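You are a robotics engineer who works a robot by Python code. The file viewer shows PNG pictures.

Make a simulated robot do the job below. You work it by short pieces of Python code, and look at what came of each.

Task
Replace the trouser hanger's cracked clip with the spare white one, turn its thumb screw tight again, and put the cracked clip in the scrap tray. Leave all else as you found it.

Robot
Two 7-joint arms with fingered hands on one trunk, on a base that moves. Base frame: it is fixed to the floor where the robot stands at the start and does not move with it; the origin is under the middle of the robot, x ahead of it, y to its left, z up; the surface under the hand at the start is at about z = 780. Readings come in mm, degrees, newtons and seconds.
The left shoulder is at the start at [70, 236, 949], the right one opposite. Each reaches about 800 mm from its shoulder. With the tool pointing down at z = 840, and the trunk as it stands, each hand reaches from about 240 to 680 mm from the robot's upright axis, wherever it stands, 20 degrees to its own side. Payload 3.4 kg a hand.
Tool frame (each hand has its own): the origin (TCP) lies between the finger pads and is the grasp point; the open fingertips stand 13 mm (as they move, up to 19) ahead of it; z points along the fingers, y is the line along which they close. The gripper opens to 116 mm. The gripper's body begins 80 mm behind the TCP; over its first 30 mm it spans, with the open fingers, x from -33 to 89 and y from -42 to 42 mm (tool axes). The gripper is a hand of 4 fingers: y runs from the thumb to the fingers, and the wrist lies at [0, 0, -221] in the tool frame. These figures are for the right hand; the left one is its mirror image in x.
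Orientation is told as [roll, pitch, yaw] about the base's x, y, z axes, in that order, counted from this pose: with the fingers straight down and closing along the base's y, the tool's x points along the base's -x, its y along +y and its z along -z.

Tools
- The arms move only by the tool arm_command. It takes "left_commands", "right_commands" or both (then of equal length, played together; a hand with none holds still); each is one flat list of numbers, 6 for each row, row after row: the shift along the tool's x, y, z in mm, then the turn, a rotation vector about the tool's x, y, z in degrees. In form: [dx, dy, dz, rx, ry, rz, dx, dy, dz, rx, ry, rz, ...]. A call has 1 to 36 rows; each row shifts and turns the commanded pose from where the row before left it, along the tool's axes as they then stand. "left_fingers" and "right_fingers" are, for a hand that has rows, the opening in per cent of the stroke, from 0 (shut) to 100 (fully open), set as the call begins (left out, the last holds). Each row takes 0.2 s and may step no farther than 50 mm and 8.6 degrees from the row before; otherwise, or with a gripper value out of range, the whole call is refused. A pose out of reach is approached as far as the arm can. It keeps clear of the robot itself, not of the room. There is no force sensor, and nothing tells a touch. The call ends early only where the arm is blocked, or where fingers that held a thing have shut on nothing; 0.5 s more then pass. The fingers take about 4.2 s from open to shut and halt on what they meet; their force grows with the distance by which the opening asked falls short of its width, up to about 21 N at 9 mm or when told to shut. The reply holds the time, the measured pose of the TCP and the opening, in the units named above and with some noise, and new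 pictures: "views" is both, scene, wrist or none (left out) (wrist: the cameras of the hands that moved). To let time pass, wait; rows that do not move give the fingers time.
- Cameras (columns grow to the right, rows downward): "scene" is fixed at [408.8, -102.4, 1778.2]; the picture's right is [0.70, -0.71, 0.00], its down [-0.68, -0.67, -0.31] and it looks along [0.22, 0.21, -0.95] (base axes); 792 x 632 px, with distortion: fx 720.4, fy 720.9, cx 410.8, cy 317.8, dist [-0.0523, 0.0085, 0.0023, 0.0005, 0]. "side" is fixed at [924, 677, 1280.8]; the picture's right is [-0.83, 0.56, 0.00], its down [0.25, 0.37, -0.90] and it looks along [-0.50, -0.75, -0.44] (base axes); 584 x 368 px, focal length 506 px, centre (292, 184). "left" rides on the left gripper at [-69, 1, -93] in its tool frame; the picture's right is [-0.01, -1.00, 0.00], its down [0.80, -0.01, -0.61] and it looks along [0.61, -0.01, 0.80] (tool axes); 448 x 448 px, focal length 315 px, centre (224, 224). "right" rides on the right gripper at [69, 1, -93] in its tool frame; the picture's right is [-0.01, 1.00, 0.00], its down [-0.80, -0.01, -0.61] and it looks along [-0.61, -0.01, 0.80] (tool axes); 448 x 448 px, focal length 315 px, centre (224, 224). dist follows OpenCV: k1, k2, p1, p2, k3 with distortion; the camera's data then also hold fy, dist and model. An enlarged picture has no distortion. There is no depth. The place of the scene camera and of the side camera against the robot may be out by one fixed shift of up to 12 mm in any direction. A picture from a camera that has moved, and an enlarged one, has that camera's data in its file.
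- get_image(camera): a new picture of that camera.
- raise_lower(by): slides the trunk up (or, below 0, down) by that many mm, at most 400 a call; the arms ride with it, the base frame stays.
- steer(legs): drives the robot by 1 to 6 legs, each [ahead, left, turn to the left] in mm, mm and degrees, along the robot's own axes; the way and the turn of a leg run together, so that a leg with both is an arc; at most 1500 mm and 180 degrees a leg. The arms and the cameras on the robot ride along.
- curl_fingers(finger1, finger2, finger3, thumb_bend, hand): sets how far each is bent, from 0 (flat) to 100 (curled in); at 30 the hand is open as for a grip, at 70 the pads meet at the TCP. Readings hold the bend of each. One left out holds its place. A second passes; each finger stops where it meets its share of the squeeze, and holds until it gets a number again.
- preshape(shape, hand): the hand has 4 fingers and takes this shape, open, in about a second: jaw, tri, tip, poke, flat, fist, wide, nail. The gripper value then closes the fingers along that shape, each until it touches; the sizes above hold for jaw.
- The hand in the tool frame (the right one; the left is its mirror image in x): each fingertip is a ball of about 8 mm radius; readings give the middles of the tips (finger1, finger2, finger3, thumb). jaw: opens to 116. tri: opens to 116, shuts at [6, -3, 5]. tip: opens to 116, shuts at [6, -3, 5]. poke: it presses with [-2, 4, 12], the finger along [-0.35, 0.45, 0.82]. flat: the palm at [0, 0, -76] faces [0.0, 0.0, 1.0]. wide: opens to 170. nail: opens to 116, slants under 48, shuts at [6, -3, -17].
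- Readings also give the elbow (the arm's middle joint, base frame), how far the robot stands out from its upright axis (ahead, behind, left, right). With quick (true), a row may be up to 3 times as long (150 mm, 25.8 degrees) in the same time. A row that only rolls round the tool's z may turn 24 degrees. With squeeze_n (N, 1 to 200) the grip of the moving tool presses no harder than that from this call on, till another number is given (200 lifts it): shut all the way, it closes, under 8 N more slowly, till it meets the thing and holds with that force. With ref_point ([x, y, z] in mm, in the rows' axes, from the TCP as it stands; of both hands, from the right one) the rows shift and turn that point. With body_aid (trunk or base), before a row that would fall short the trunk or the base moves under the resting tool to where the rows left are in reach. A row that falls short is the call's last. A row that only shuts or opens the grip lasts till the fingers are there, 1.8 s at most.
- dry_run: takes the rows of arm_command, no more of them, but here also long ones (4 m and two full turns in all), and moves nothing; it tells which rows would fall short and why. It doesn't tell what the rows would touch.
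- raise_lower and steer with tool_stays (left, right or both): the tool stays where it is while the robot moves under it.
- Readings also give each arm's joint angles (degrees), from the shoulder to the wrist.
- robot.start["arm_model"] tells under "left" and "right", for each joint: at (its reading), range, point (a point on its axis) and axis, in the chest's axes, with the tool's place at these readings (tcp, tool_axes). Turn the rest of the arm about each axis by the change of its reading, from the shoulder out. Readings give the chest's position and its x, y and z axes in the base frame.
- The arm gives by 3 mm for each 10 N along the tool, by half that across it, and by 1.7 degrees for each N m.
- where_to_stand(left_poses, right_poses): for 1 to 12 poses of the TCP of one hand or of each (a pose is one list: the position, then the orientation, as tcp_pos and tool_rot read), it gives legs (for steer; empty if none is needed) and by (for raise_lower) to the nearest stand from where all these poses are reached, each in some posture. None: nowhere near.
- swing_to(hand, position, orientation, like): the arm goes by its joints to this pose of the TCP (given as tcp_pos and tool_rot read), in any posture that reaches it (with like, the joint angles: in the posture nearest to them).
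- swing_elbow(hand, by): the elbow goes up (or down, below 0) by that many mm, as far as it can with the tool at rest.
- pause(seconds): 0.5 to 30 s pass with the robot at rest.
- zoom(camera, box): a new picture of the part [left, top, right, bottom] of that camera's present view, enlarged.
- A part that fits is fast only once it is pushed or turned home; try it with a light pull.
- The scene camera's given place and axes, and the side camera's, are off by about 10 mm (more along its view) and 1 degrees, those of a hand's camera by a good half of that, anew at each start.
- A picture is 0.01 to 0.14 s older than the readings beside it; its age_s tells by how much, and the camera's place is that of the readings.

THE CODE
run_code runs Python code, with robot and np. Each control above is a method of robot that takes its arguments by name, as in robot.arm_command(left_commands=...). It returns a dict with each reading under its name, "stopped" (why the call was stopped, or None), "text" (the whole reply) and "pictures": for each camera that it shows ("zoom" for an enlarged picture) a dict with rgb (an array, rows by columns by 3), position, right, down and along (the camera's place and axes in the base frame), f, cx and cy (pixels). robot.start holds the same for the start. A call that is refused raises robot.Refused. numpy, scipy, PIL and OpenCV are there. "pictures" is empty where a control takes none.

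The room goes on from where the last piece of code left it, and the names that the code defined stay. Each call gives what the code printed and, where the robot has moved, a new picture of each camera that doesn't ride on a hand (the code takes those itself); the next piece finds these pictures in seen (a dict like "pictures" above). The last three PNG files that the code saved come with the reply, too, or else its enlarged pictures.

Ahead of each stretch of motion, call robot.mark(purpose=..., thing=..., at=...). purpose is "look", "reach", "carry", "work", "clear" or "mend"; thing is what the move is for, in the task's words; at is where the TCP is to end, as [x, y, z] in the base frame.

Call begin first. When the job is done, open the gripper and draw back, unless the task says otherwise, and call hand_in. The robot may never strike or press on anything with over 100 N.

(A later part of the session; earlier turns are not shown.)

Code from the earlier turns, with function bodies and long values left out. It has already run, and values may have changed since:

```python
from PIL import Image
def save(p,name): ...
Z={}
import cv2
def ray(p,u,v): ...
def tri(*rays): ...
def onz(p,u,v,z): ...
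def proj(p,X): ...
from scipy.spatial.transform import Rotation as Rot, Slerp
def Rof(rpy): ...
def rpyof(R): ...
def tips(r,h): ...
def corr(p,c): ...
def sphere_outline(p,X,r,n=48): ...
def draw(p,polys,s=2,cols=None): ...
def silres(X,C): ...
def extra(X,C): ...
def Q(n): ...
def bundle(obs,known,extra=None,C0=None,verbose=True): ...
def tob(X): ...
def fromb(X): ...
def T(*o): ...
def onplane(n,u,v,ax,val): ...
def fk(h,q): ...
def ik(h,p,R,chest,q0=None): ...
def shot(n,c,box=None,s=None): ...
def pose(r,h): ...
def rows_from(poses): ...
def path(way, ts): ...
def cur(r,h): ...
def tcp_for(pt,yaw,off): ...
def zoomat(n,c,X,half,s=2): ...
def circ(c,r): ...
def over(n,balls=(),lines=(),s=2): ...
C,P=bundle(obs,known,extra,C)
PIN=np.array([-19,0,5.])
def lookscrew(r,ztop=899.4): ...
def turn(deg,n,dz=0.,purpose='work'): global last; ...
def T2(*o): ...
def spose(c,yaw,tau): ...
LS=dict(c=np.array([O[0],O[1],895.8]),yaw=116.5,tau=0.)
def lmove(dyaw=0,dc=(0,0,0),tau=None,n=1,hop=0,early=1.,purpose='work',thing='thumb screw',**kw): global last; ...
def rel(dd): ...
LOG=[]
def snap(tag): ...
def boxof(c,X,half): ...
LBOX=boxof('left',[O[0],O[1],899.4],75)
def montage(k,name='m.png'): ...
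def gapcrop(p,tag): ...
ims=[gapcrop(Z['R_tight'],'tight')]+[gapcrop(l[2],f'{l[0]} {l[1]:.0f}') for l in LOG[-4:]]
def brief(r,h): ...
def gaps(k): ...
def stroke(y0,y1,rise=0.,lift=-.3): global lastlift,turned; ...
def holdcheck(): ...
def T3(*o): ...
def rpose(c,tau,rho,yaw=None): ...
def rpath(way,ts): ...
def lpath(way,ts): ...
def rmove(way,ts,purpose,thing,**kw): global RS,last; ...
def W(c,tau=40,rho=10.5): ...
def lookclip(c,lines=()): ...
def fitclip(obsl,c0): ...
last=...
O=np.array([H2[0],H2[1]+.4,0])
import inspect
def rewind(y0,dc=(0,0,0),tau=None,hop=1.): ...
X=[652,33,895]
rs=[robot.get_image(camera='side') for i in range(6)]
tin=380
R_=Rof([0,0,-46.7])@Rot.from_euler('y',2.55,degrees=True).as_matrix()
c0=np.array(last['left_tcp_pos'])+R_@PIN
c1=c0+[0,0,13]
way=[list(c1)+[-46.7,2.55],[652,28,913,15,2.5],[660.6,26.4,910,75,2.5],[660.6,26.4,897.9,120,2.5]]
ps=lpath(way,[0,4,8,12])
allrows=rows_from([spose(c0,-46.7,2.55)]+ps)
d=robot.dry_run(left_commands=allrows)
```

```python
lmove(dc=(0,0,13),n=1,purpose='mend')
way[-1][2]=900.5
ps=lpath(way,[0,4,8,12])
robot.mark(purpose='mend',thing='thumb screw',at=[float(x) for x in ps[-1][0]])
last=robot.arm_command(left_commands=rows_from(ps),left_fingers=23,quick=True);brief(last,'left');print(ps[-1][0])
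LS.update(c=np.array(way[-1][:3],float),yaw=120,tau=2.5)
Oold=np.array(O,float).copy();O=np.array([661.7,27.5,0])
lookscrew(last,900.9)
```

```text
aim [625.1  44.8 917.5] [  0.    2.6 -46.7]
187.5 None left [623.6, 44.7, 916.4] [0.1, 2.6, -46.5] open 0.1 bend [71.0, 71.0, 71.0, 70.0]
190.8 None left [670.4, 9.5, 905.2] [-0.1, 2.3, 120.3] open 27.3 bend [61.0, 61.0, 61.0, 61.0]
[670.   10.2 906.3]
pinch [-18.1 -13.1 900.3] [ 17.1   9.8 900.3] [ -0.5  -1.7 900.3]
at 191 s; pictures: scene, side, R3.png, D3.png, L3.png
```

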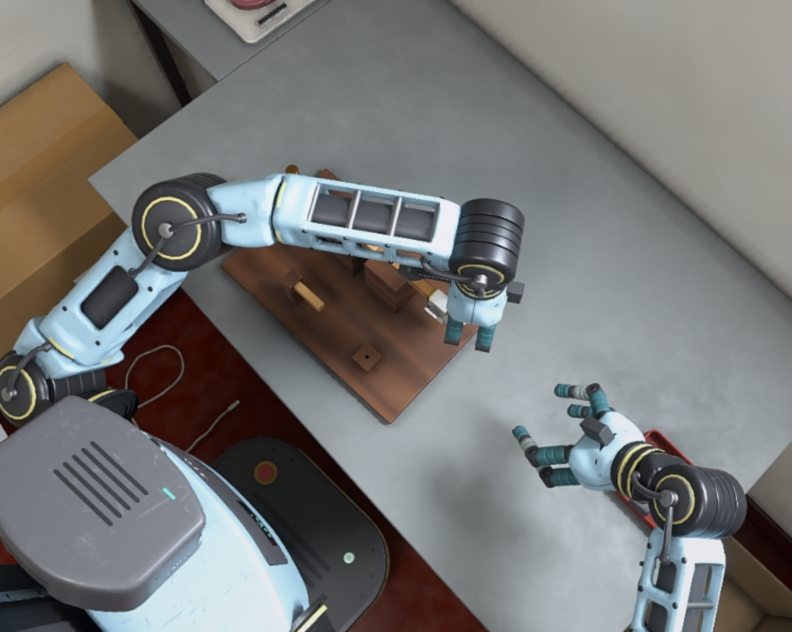

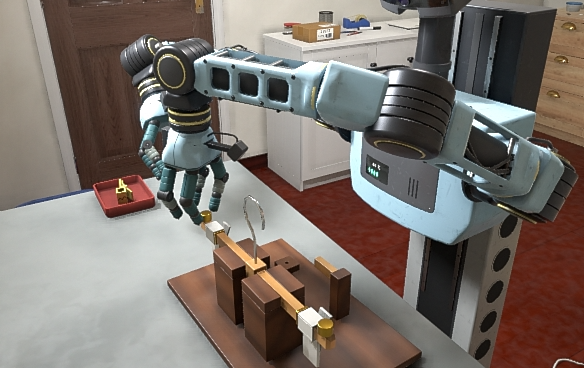

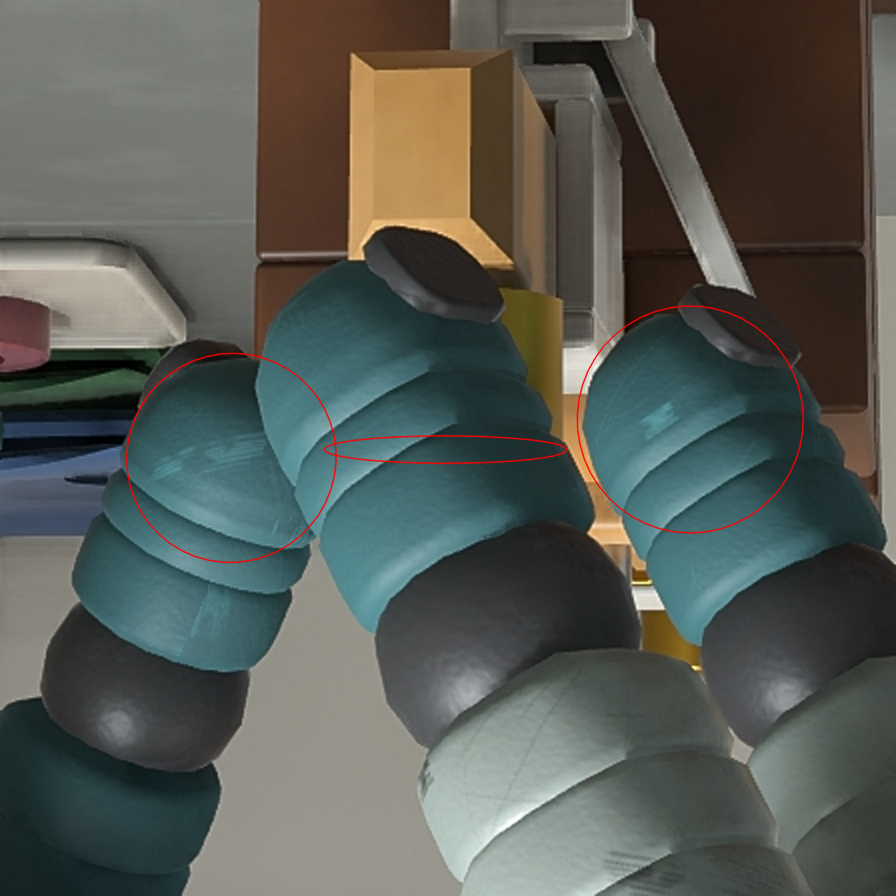

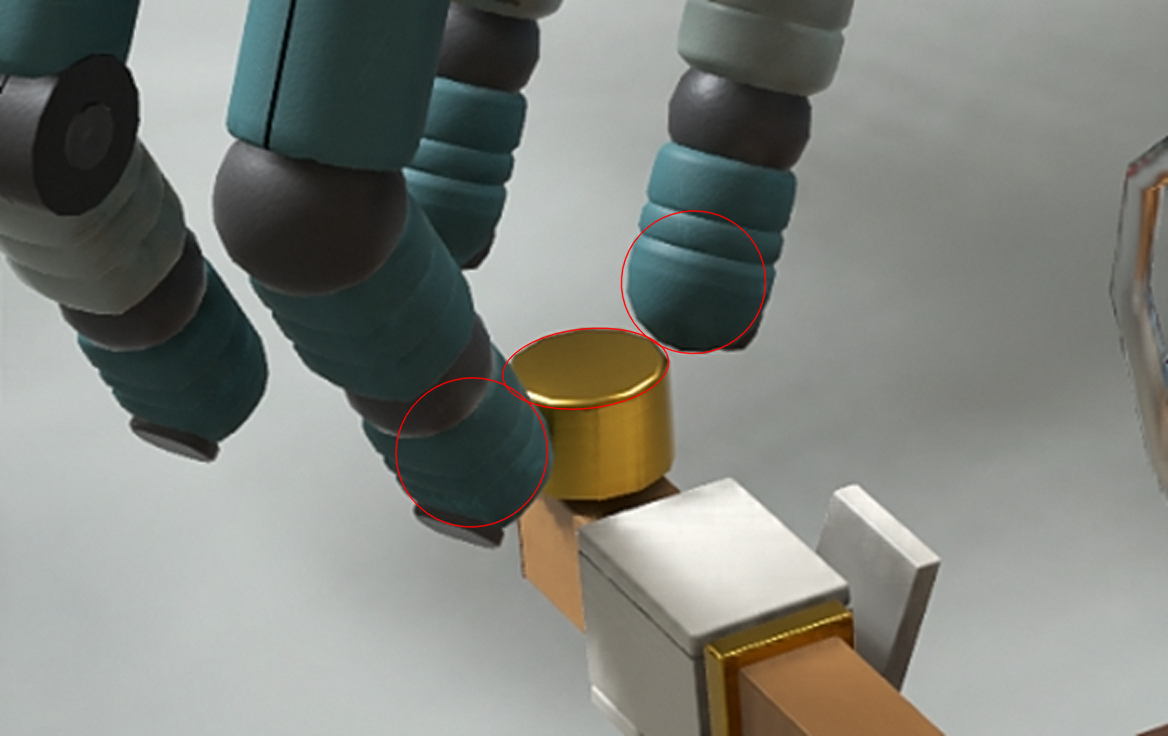

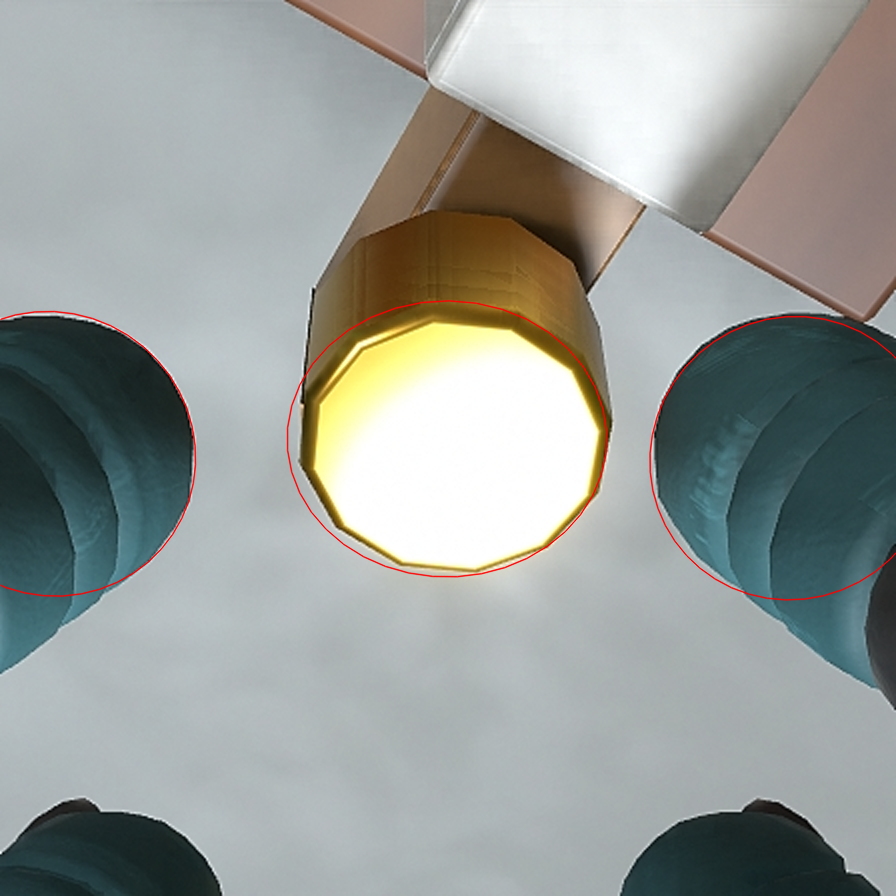

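```python
lmove(dc=(1.1,1.9,-3.5),n=1,purpose='mend')
shot('La','left',LBOX)
lmove(left_fingers=0,purpose='mend')
shot('Lb','left',LBOX)
Image.fromarray(np.hstack([Z['La']['rgb'],Z['Lb']['rgb']])).save('ab.png')
t=tips(last,'left');print(tob(t[0]),tob(t[3]))
zoomat('R3','right',[O[0],O[1],900],38);zoomat('D3','side',[O[0],O[1],900],26)
```

```text
aim [671.1  12.1 902.8] [  0.    2.5 120. ]
191.3 None left [670.9, 10.6, 902.8] [0.0, 2.3, 120.1] open 27.3 bend [61.0, 61.0, 61.0, 61.0]
aim [671.1  12.1 902.8] [  0.    2.5 120. ]
193.1 None left [670.8, 10.6, 902.6] [0.0, 2.3, 120.1] open 8.5 bend [65.0, 71.0, 72.0, 66.0]
[-12.3  -8.7 898.3] [ 10.    6.1 898. ]
at 193 s; pictures: scene, side, ab.png, R3.png, D3.png
```

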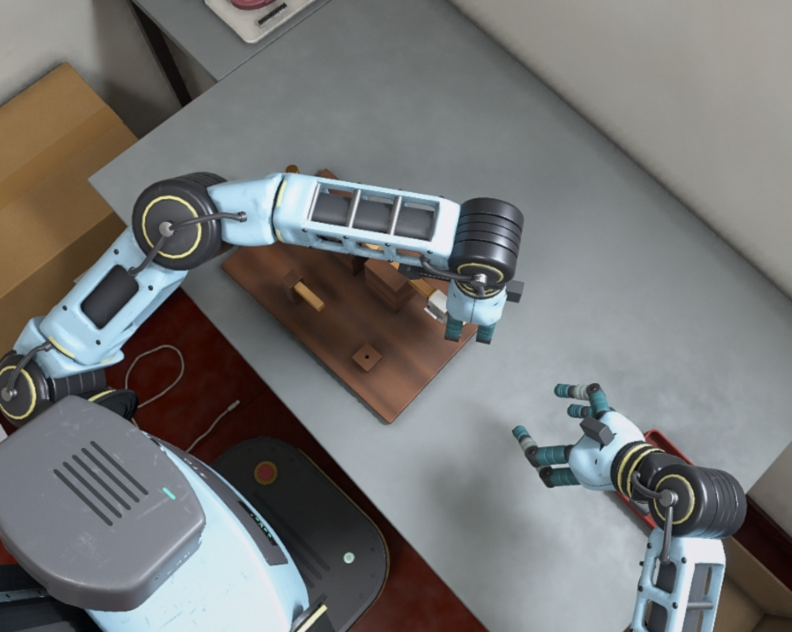

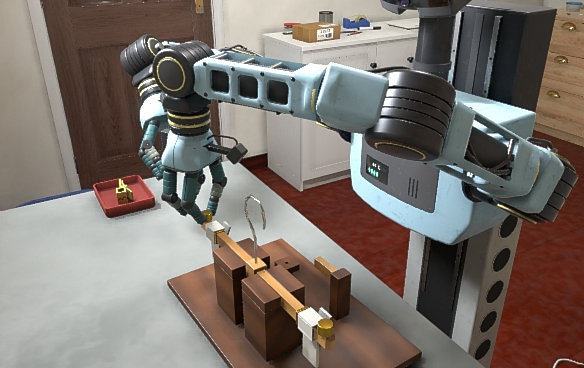

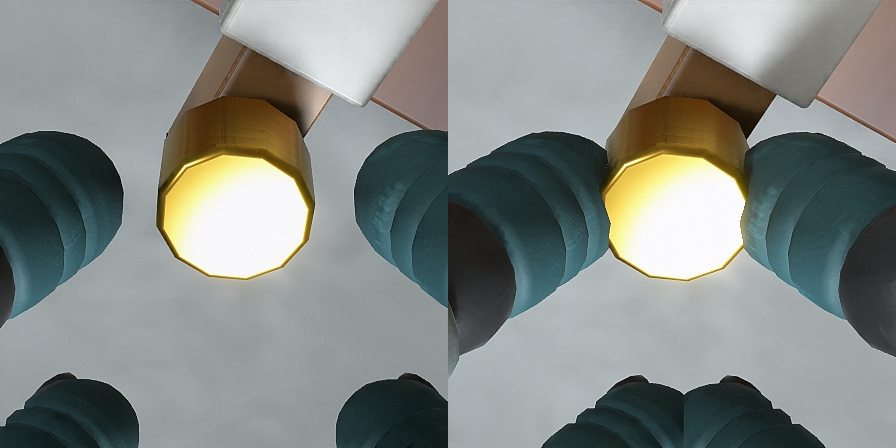

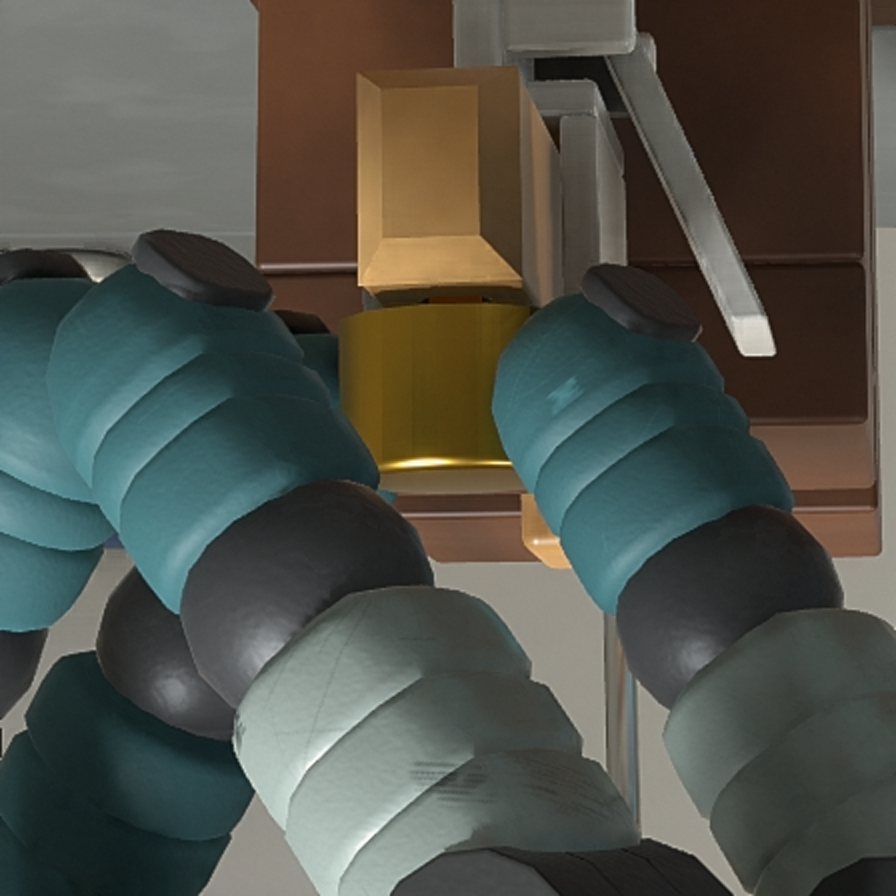

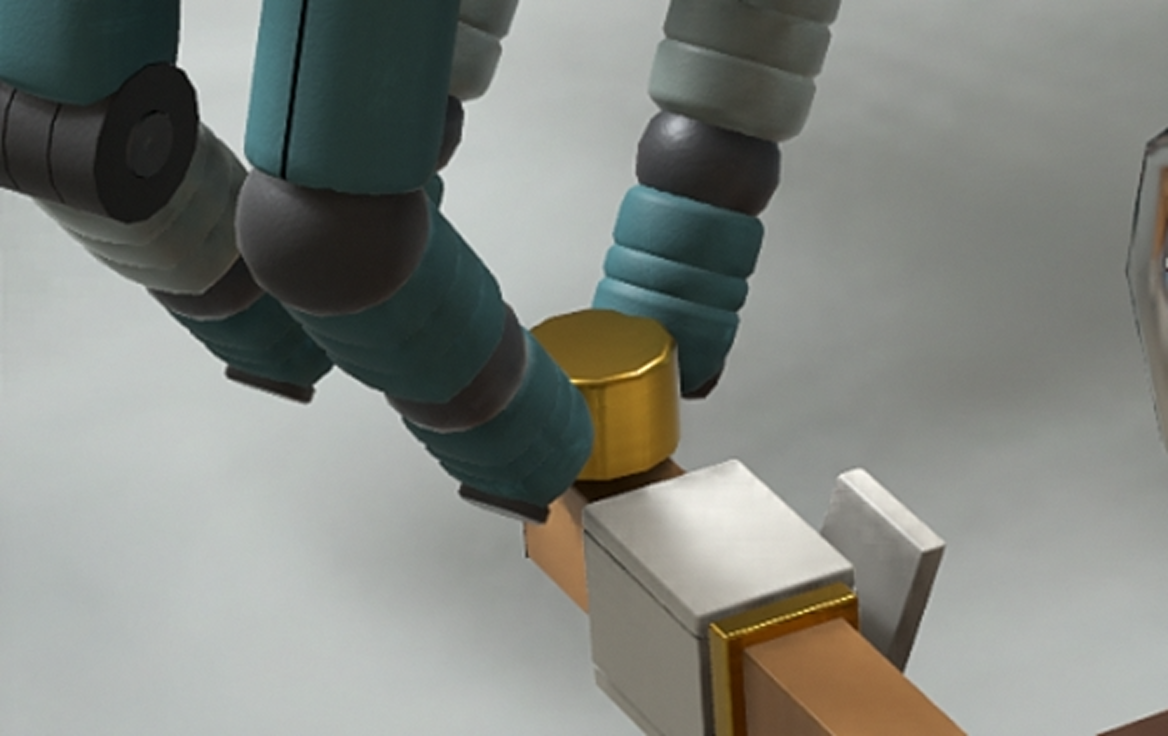

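```python
lmove(dyaw=-62,dc=(-23.9,3.6,0),n=10,purpose='mend',thing='hanger stand'); tin+=62; turned=tin
O=Oold.copy()
snap('end')
lookscrew(last,900.7)
```

```text
aim [627.9  16.  902.8] [ 0.   2.5 58. ]
195.7 None left [627.0, 15.1, 902.9] [0.0, 2.4, 57.9] open 8.5 bend [66.0, 71.0, 72.0, 66.0]
pinch [-13.7   6.6 898.5] [  9.8  -6.1 898.3] [ -1.9   0.2 898.4]
at 196 s; pictures: scene, side, R3.png, D3.png, L3.png
```

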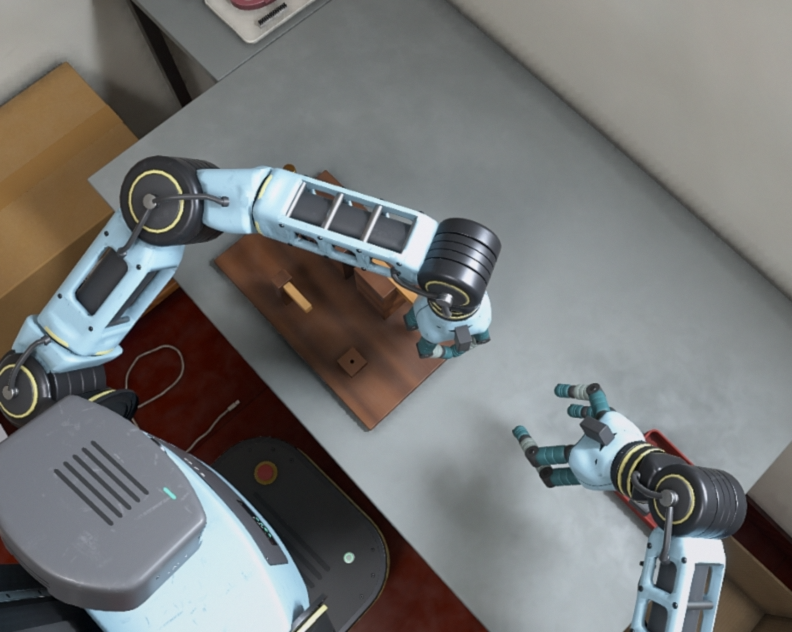

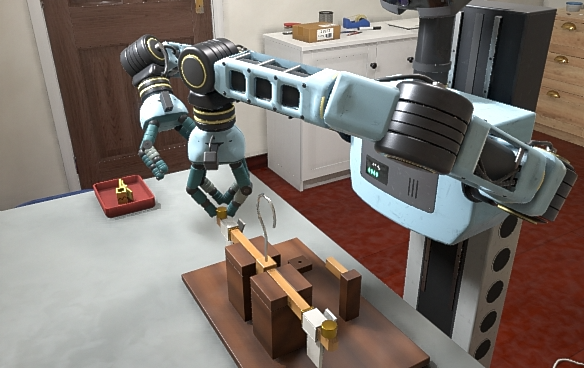

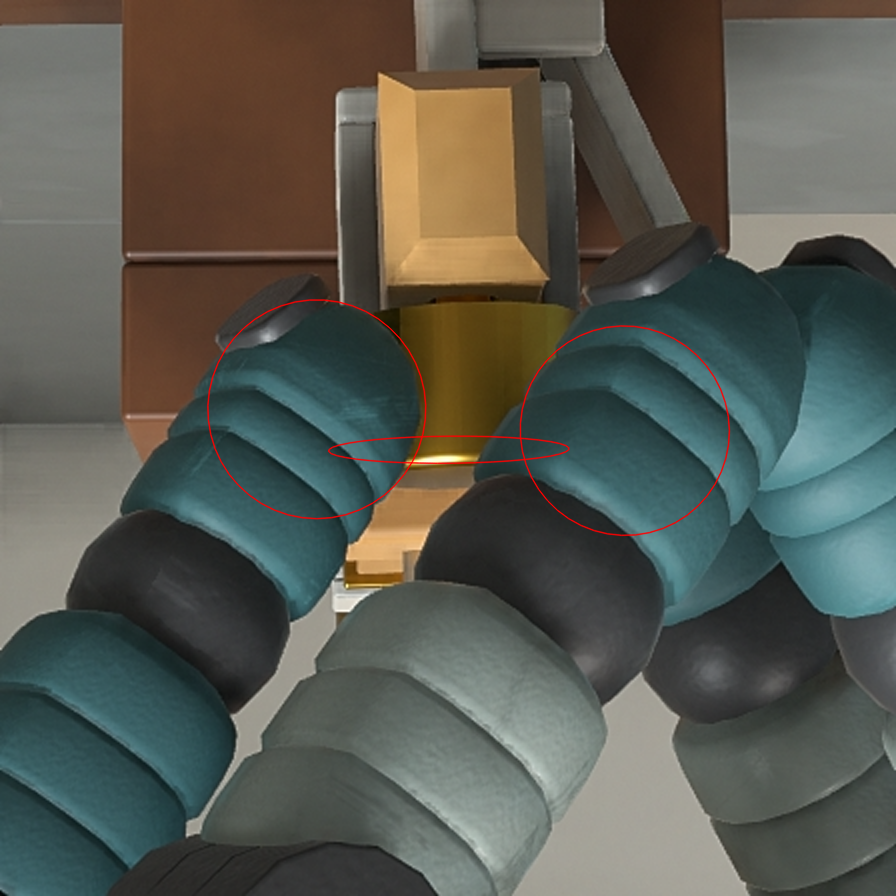

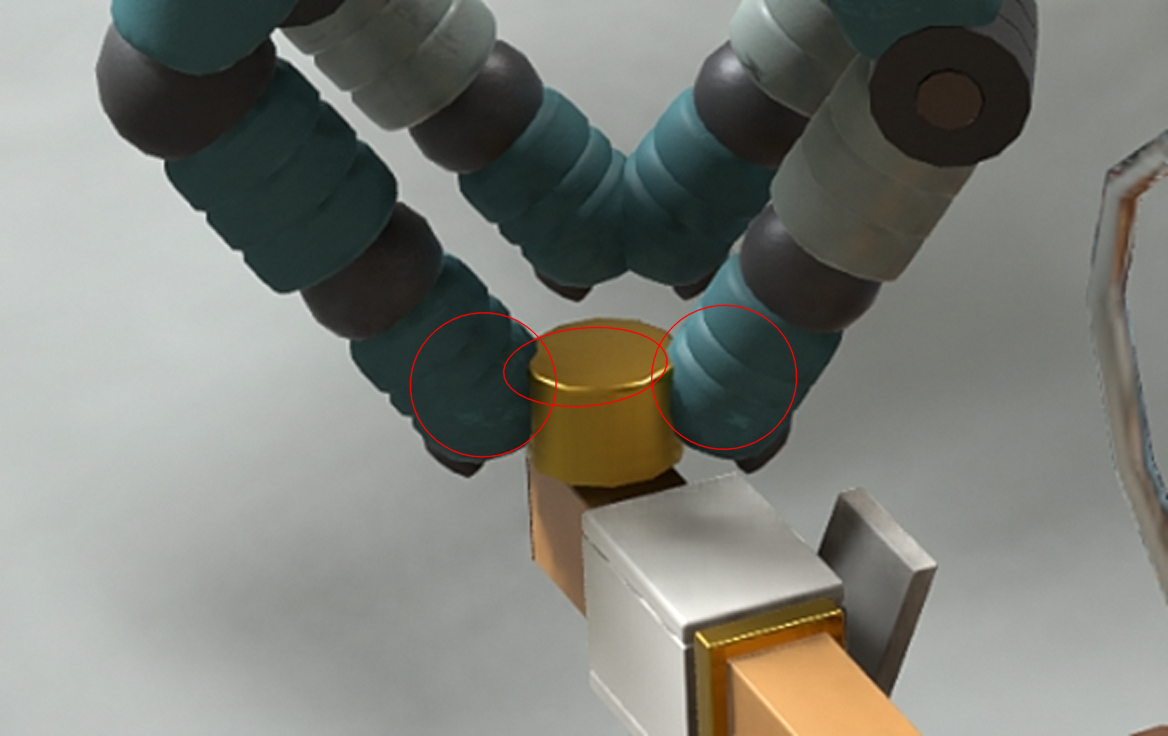

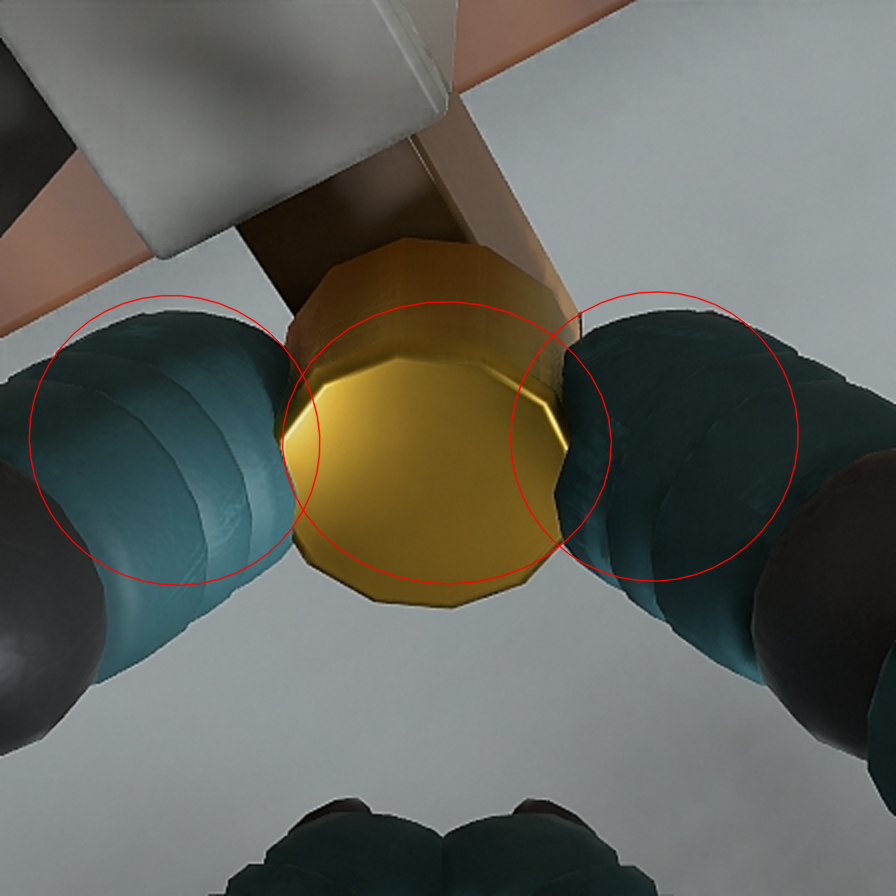

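```python
def twist(dc=(0,0,0),y0=118,y1=56,dz=-.08):
    global tin,turned
    lmove(left_fingers=23,purpose='reach')
    lmove(dyaw=y0-LS['yaw'],dc=dc,n=4,quick=True,purpose='reach');snap('open')
    lmove(left_fingers=0);snap('shut')
    r=lmove(dyaw=y1-y0,dc=(0,0,dz),n=int(np.ceil(abs(y1-y0)/8.5)));tin+=y0-y1;turned=tin;snap('end')
    assert r['stopped'] is None
twist((0.9,-0.2,0))
montage(3);gaps(3)
```

```text
aim [627.9  16.  902.8] [ 0.   2.5 58. ]
196.8 None left [626.9, 15.5, 903.3] [0.0, 2.5, 58.1] open 29.1 bend [60.0, 62.0, 61.0, 59.0]
aim [647.5  15.1 902.8] [  0.    2.5 118. ]
198.2 None left [647.5, 14.5, 902.6] [-0.1, 2.3, 118.2] open 25.8 bend [61.0, 61.0, 61.0, 62.0]
aim [647.5  15.1 902.8] [  0.    2.5 118. ]
200.4 None left [647.6, 14.4, 902.5] [-0.1, 2.3, 117.9] open 9.5 bend [65.0, 71.0, 72.0, 66.0]
aim [628.2  16.1 902.7] [ 0.   2.5 56. ]
202.6 None left [627.9, 15.5, 902.5] [0.1, 2.2, 56.0] open 8.9 bend [65.0, 72.0, 72.0, 66.0]
at 203 s; pictures: scene, side, m.png, gap.png
```

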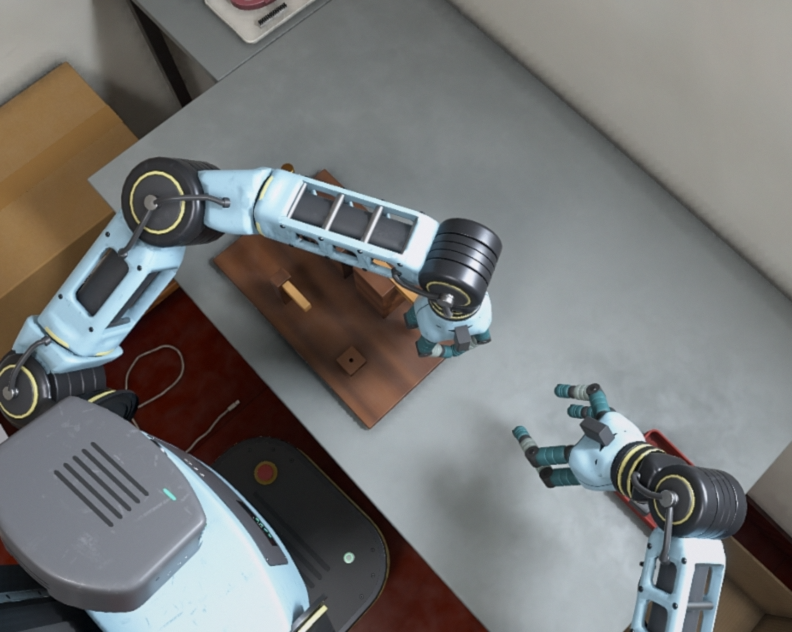

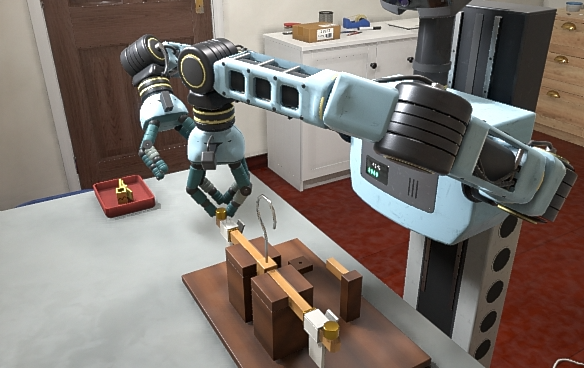

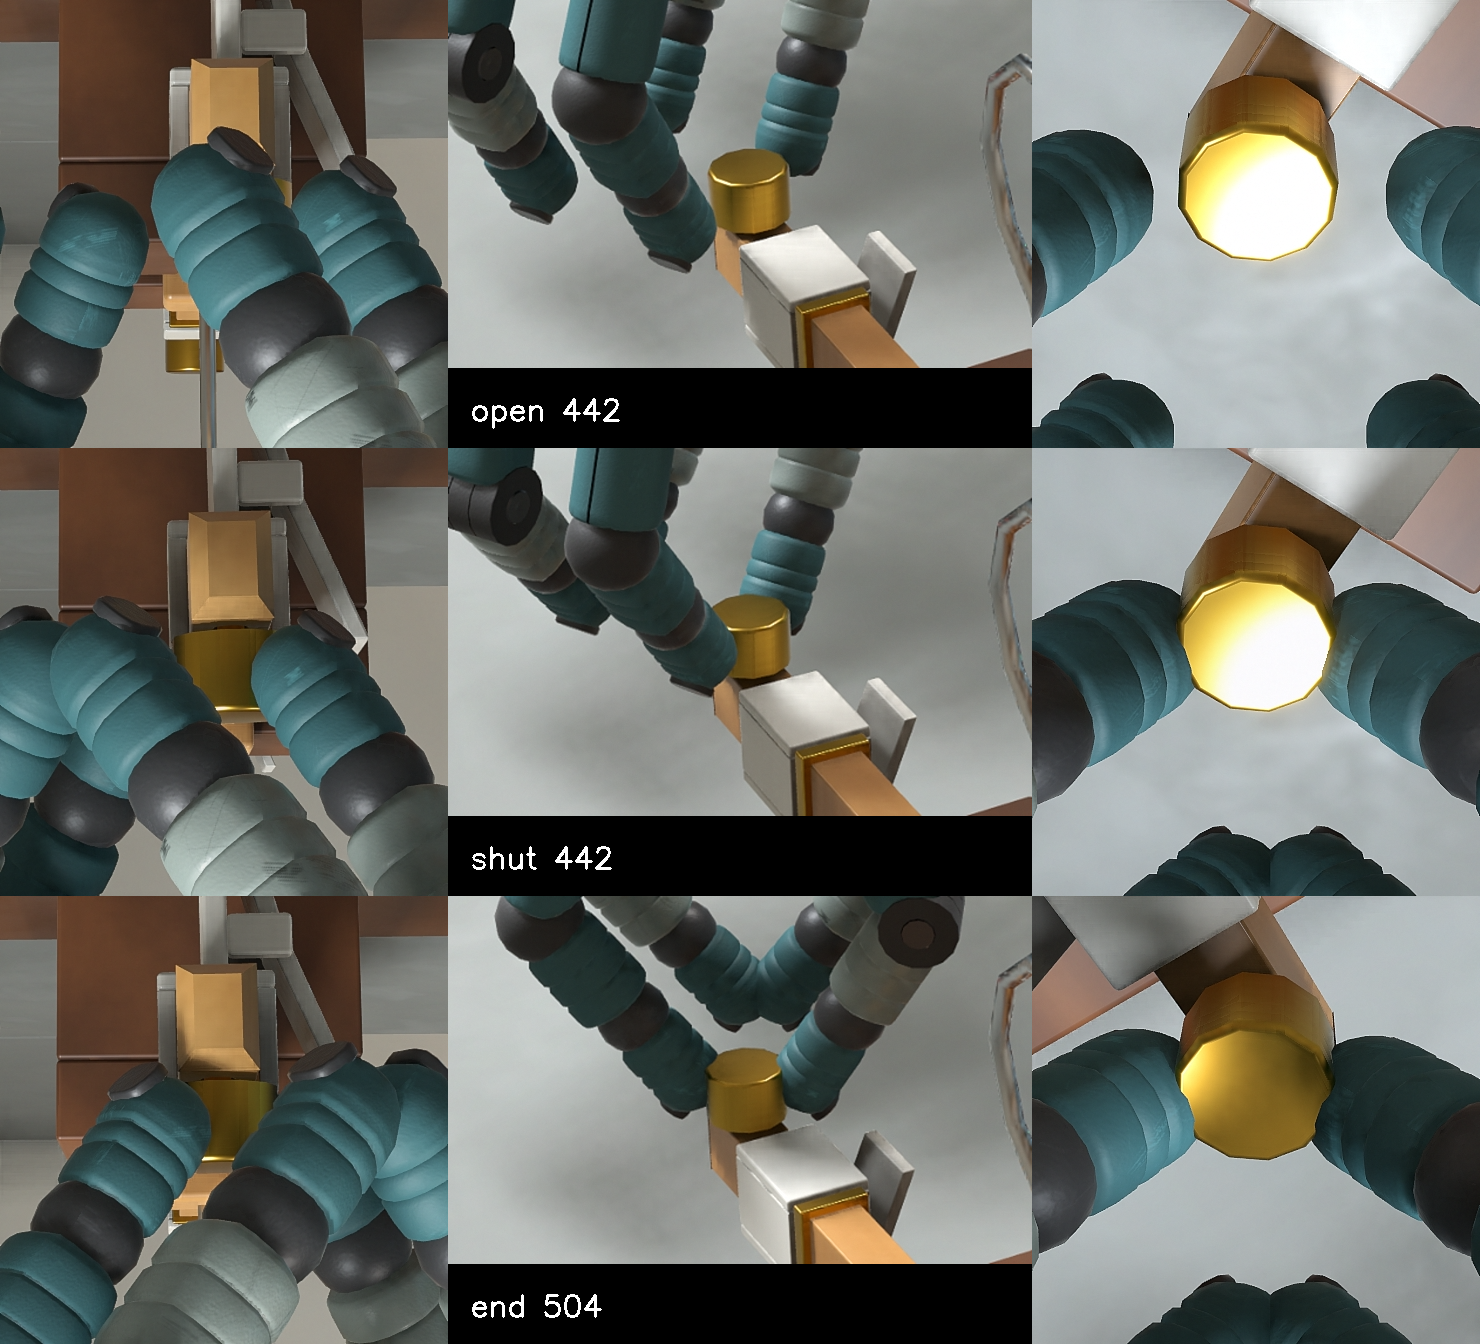

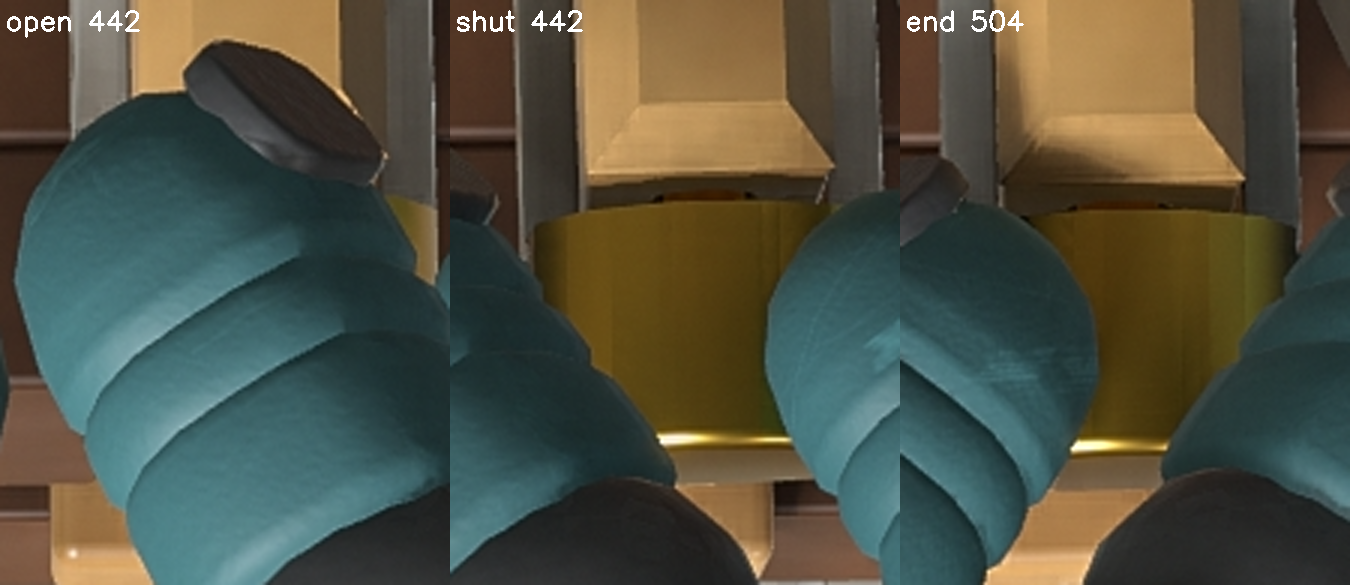

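```python
COMP=np.array([-1.5,-1.2,-.45])
def twist(dc=None,y0=118,y1=56):
    global tin,turned
    if dc is None: dc=-COMP+[0,0,-.08]
    lmove(left_fingers=23,purpose='reach')
    lmove(dyaw=y0-LS['yaw'],dc=dc,n=4,quick=True,purpose='reach')
    lmove(left_fingers=0);snap('shut')
    r=lmove(dyaw=y1-y0,dc=COMP*(y0-y1)/62,n=int(np.ceil(abs(y1-y0)/8.5)));tin+=y0-y1;turned=tin;snap('end')
    assert r['stopped'] is None
twist((1.3,1.2,0));twist()
montage(4);gaps(4)
```

```text
aim [628.2  16.1 902.7] [ 0.   2.5 56. ]
203.7 None left [627.2, 16.0, 901.8] [0.1, 2.2, 56.2] open 28.8 bend [60.0, 62.0, 61.0, 60.0]
aim [648.8  16.3 902.7] [  0.    2.5 118. ]
205.1 None left [649.7, 16.1, 903.1] [-0.3, 2.6, 118.1] open 29.5 bend [61.0, 61.0, 61.0, 60.0]
aim [648.8  16.3 902.7] [  0.    2.5 118. ]
207.6 None left [649.4, 15.6, 902.0] [-0.1, 2.6, 118.0] open 7.5 bend [66.0, 71.0, 72.0, 66.0]
aim [628.   16.1 902.3] [ 0.   2.5 56. ]
209.8 None left [628.7, 18.2, 901.9] [0.2, 2.4, 56.2] open 7.4 bend [66.0, 71.0, 71.0, 65.0]
aim [628.   16.1 902.3] [ 0.   2.5 56. ]
210.9 None left [628.4, 16.0, 901.5] [0.2, 2.5, 56.2] open 28.3 bend [60.0, 61.0, 61.0, 60.0]
aim [648.8  16.3 902.7] [  0.    2.5 118. ]
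212.3 None left [650.5, 16.2, 901.7] [0.0, 2.2, 118.2] open 25.9 bend [61.0, 61.0, 61.0, 62.0]
aim [648.8  16.3 902.7] [  0.    2.5 118. ]
214.3 None left [650.6, 15.8, 901.8] [-0.1, 2.2, 118.0] open 9.2 bend [65.0, 72.0, 72.0, 66.0]
aim [628.   16.1 902.2] [ 0.   2.5 56. ]
216.6 None left [629.1, 15.5, 900.6] [0.3, 2.0, 56.3] open 8.7 bend [65.0, 71.0, 71.0, 66.0]
at 217 s; pictures: scene, side, m.png, gap.png
```

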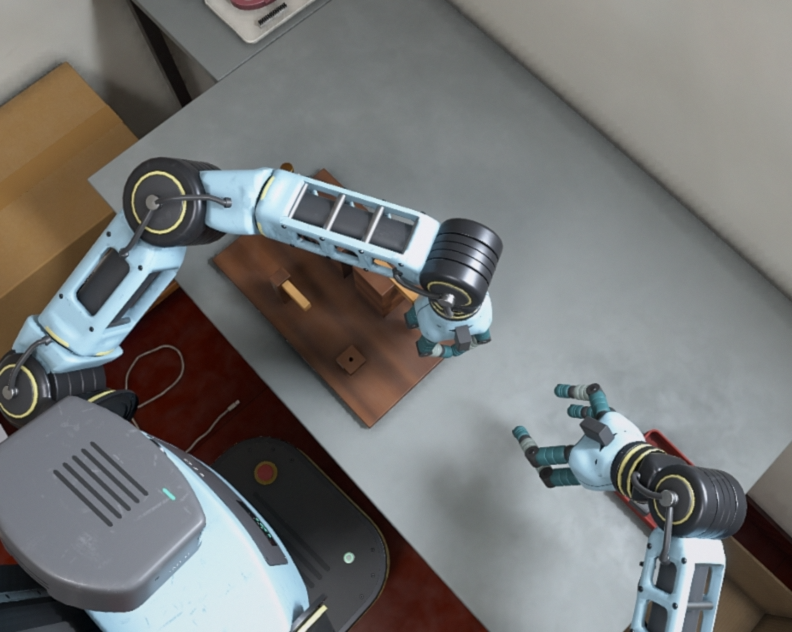

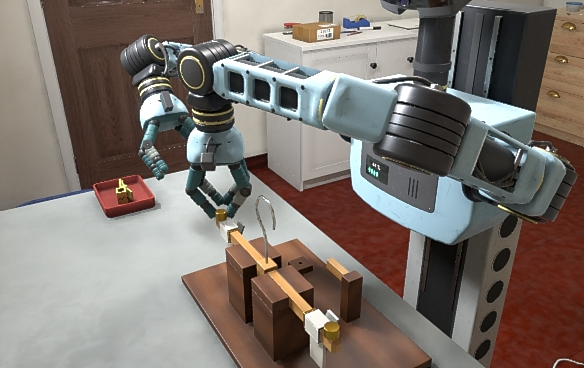

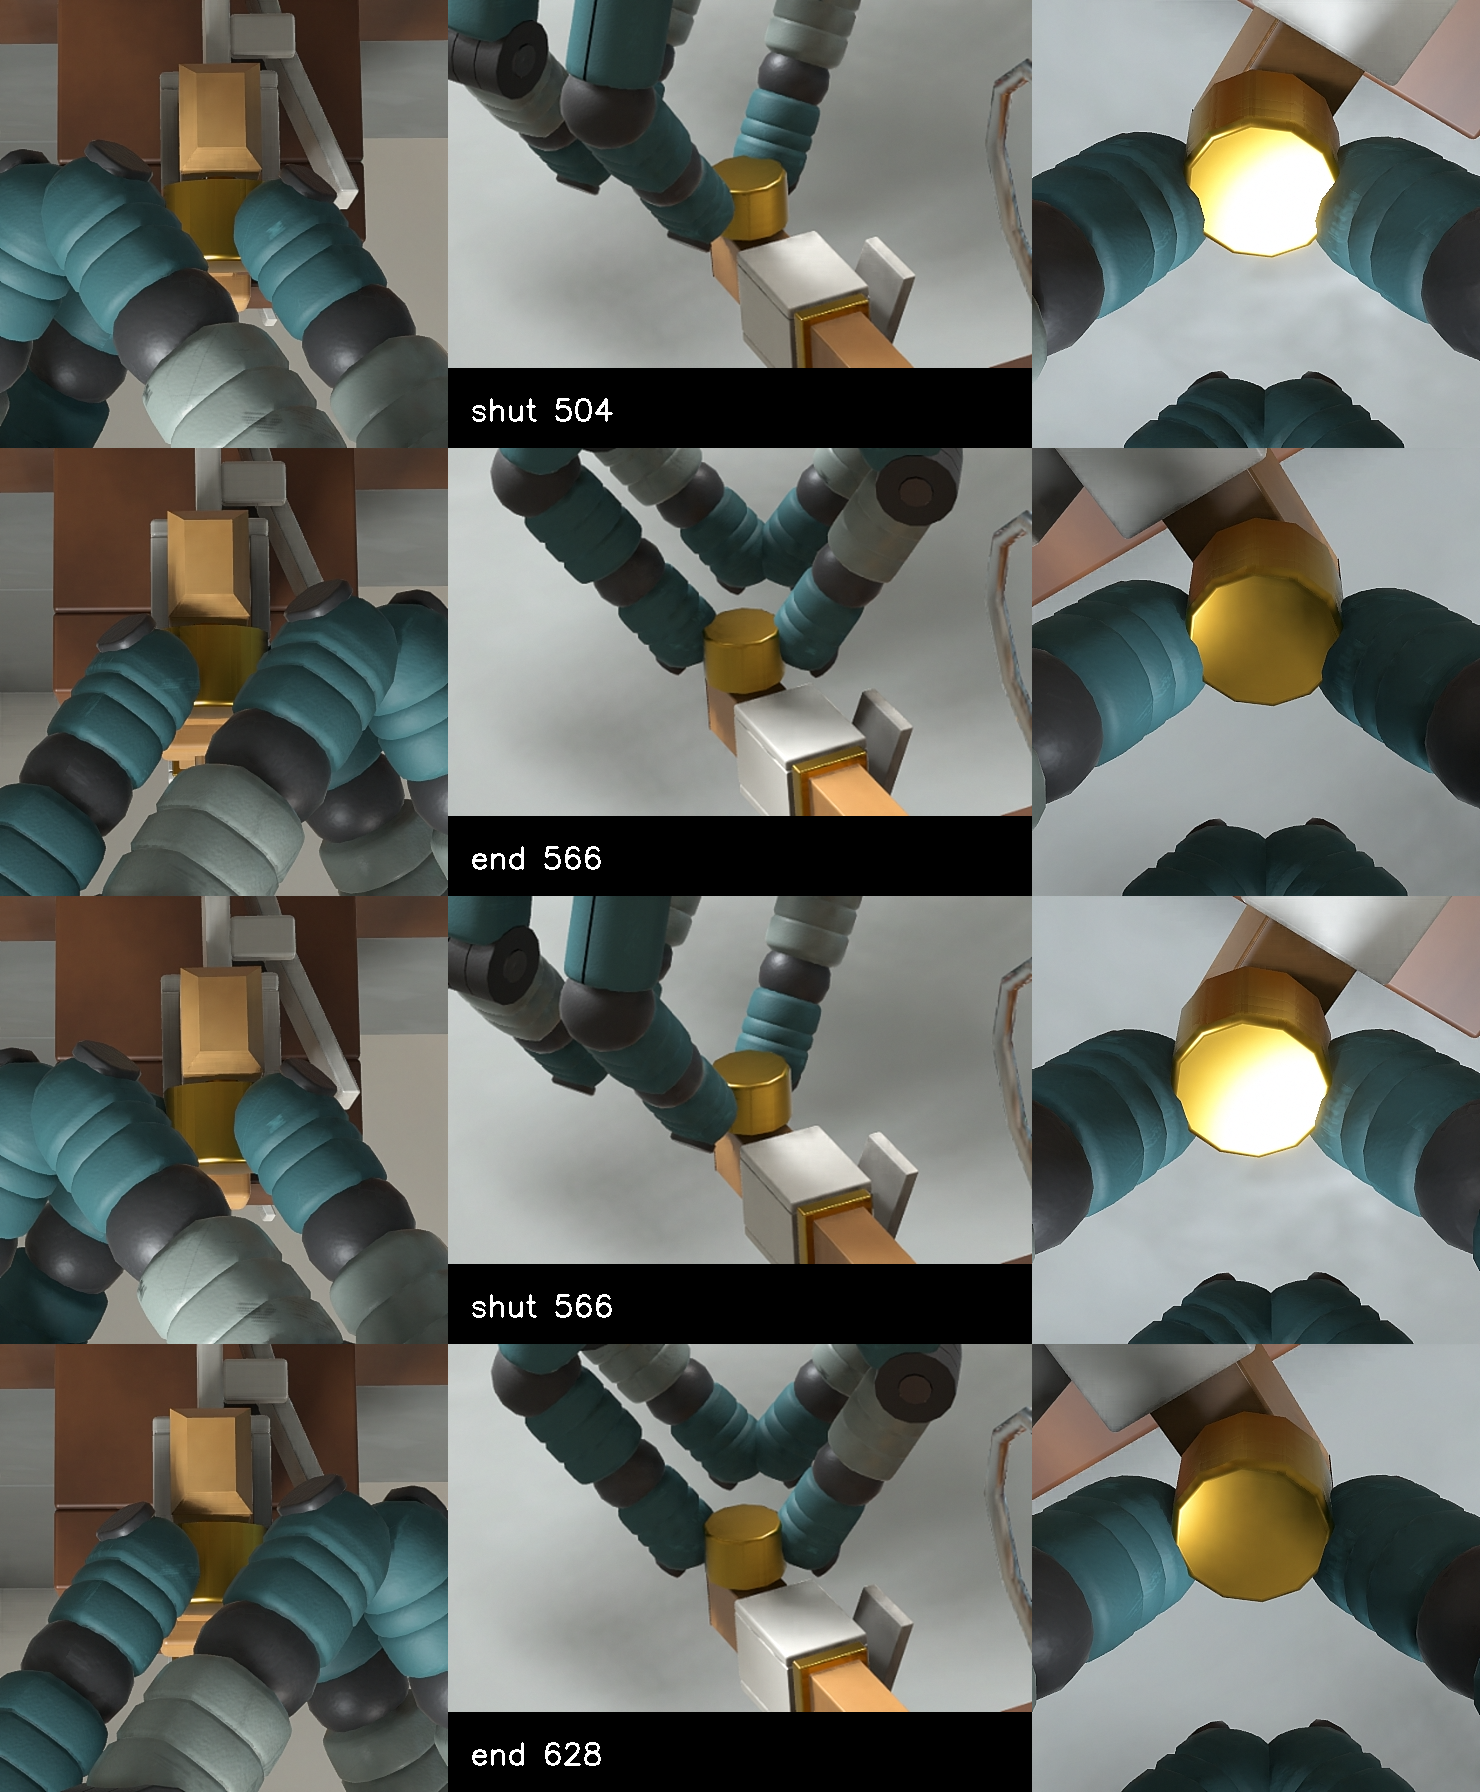

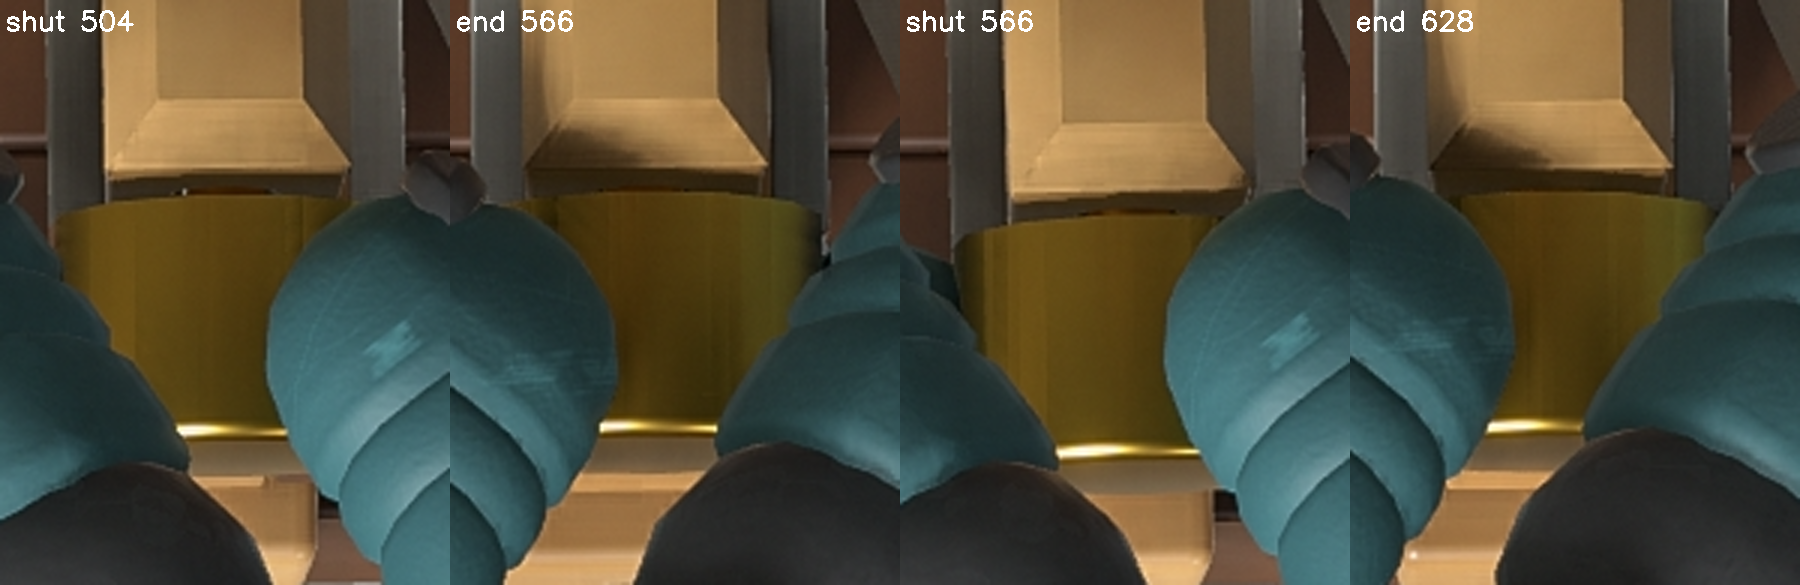

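```python
twist((1.2,1.4,.45));twist();twist()
montage(2);gaps(6)
print([(i,l[0],round(l[1])) for i,l in enumerate(LOG)])
ims=[cv2.resize(l[2]['rgb'],None,fx=2,fy=2,interpolation=cv2.INTER_CUBIC) for l in LOG[:2]]
Image.fromarray(np.hstack(ims)).save('early.png')
```

```text
aim [628.   16.1 902.2] [ 0.   2.5 56. ]
217.6 None left [629.1, 15.8, 901.0] [0.2, 2.2, 56.4] open 29.0 bend [60.0, 62.0, 62.0, 60.0]
aim [648.5  16.5 902.7] [  0.    2.5 118. ]
219.0 None left [649.0, 15.4, 902.1] [0.0, 2.4, 118.2] open 28.6 bend [61.0, 61.0, 61.0, 60.0]
aim [648.5  16.5 902.7] [  0.    2.5 118. ]
221.7 None left [649.3, 15.7, 903.5] [0.0, 2.4, 118.0] open 7.6 bend [67.0, 71.0, 71.0, 65.0]
aim [627.7  16.3 902.2] [ 0.   2.5 56. ]
223.9 None left [627.0, 16.6, 900.3] [0.2, 2.3, 56.2] open 7.2 bend [67.0, 71.0, 71.0, 65.0]
aim [627.7  16.3 902.2] [ 0.   2.5 56. ]
225.0 None left [627.9, 15.9, 900.7] [0.2, 2.2, 56.2] open 26.8 bend [60.0, 61.0, 61.0, 60.0]
aim [648.5  16.5 902.6] [  0.    2.5 118. ]
226.4 None left [647.9, 16.1, 901.9] [0.0, 2.3, 118.3] open 27.0 bend [61.0, 61.0, 61.0, 60.0]
aim [648.5  16.5 902.6] [  0.    2.5 118. ]
228.4 None left [648.2, 15.7, 901.7] [0.0, 2.3, 117.9] open 10.0 bend [68.0, 71.0, 72.0, 64.0]
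aim [627.7  16.3 902.1] [ 0.   2.5 56. ]
230.7 None left [628.5, 15.9, 900.3] [-0.1, 2.3, 56.1] open 8.0 bend [74.0, 71.0, 72.0, 66.0]
aim [627.7  16.3 902.1] [ 0.   2.5 56. ]
231.7 None left [628.3, 16.2, 900.3] [-0.1, 2.3, 56.1] open 26.1 bend [61.0, 61.0, 61.0, 61.0]
aim [648.5  16.5 902.5] [  0.    2.5 118. ]
233.1 None left [650.3, 15.7, 900.5] [-0.1, 2.4, 118.2] open 26.5 bend [61.0, 61.0, 61.0, 61.0]
aim [648.5  16.5 902.5] [  0.    2.5 118. ]
235.4 None left [650.3, 15.3, 900.8] [0.0, 2.4, 118.0] open 10.1 bend [75.0, 71.0, 72.0, 64.0]
aim [627.7  16.3 902.1] [ 0.   2.5 56. ]
236.4 stopped in row 1 (left hand): the held thing left the tool; the commanded pose is now the measured one left [649.8, 15.0, 900.3] [0.1, 2.3, 116.4] open 0.0 bend [71.0, 71.0, 71.0, 70.0]
Traceback (most recent call last):
  File "code91", line 1, in <module>
    twist((1.2,1.4,.45));twist();twist()
                                 ~~~~~^^
  File "code90", line 9, in twist
    assert r['stopped'] is None
           ^^^^^^^^^^^^^^^^^^^^
AssertionError
at 236 s; pictures: scene, side, 632_zoom.png, 633_zoom.png, 634_zoom.png
```

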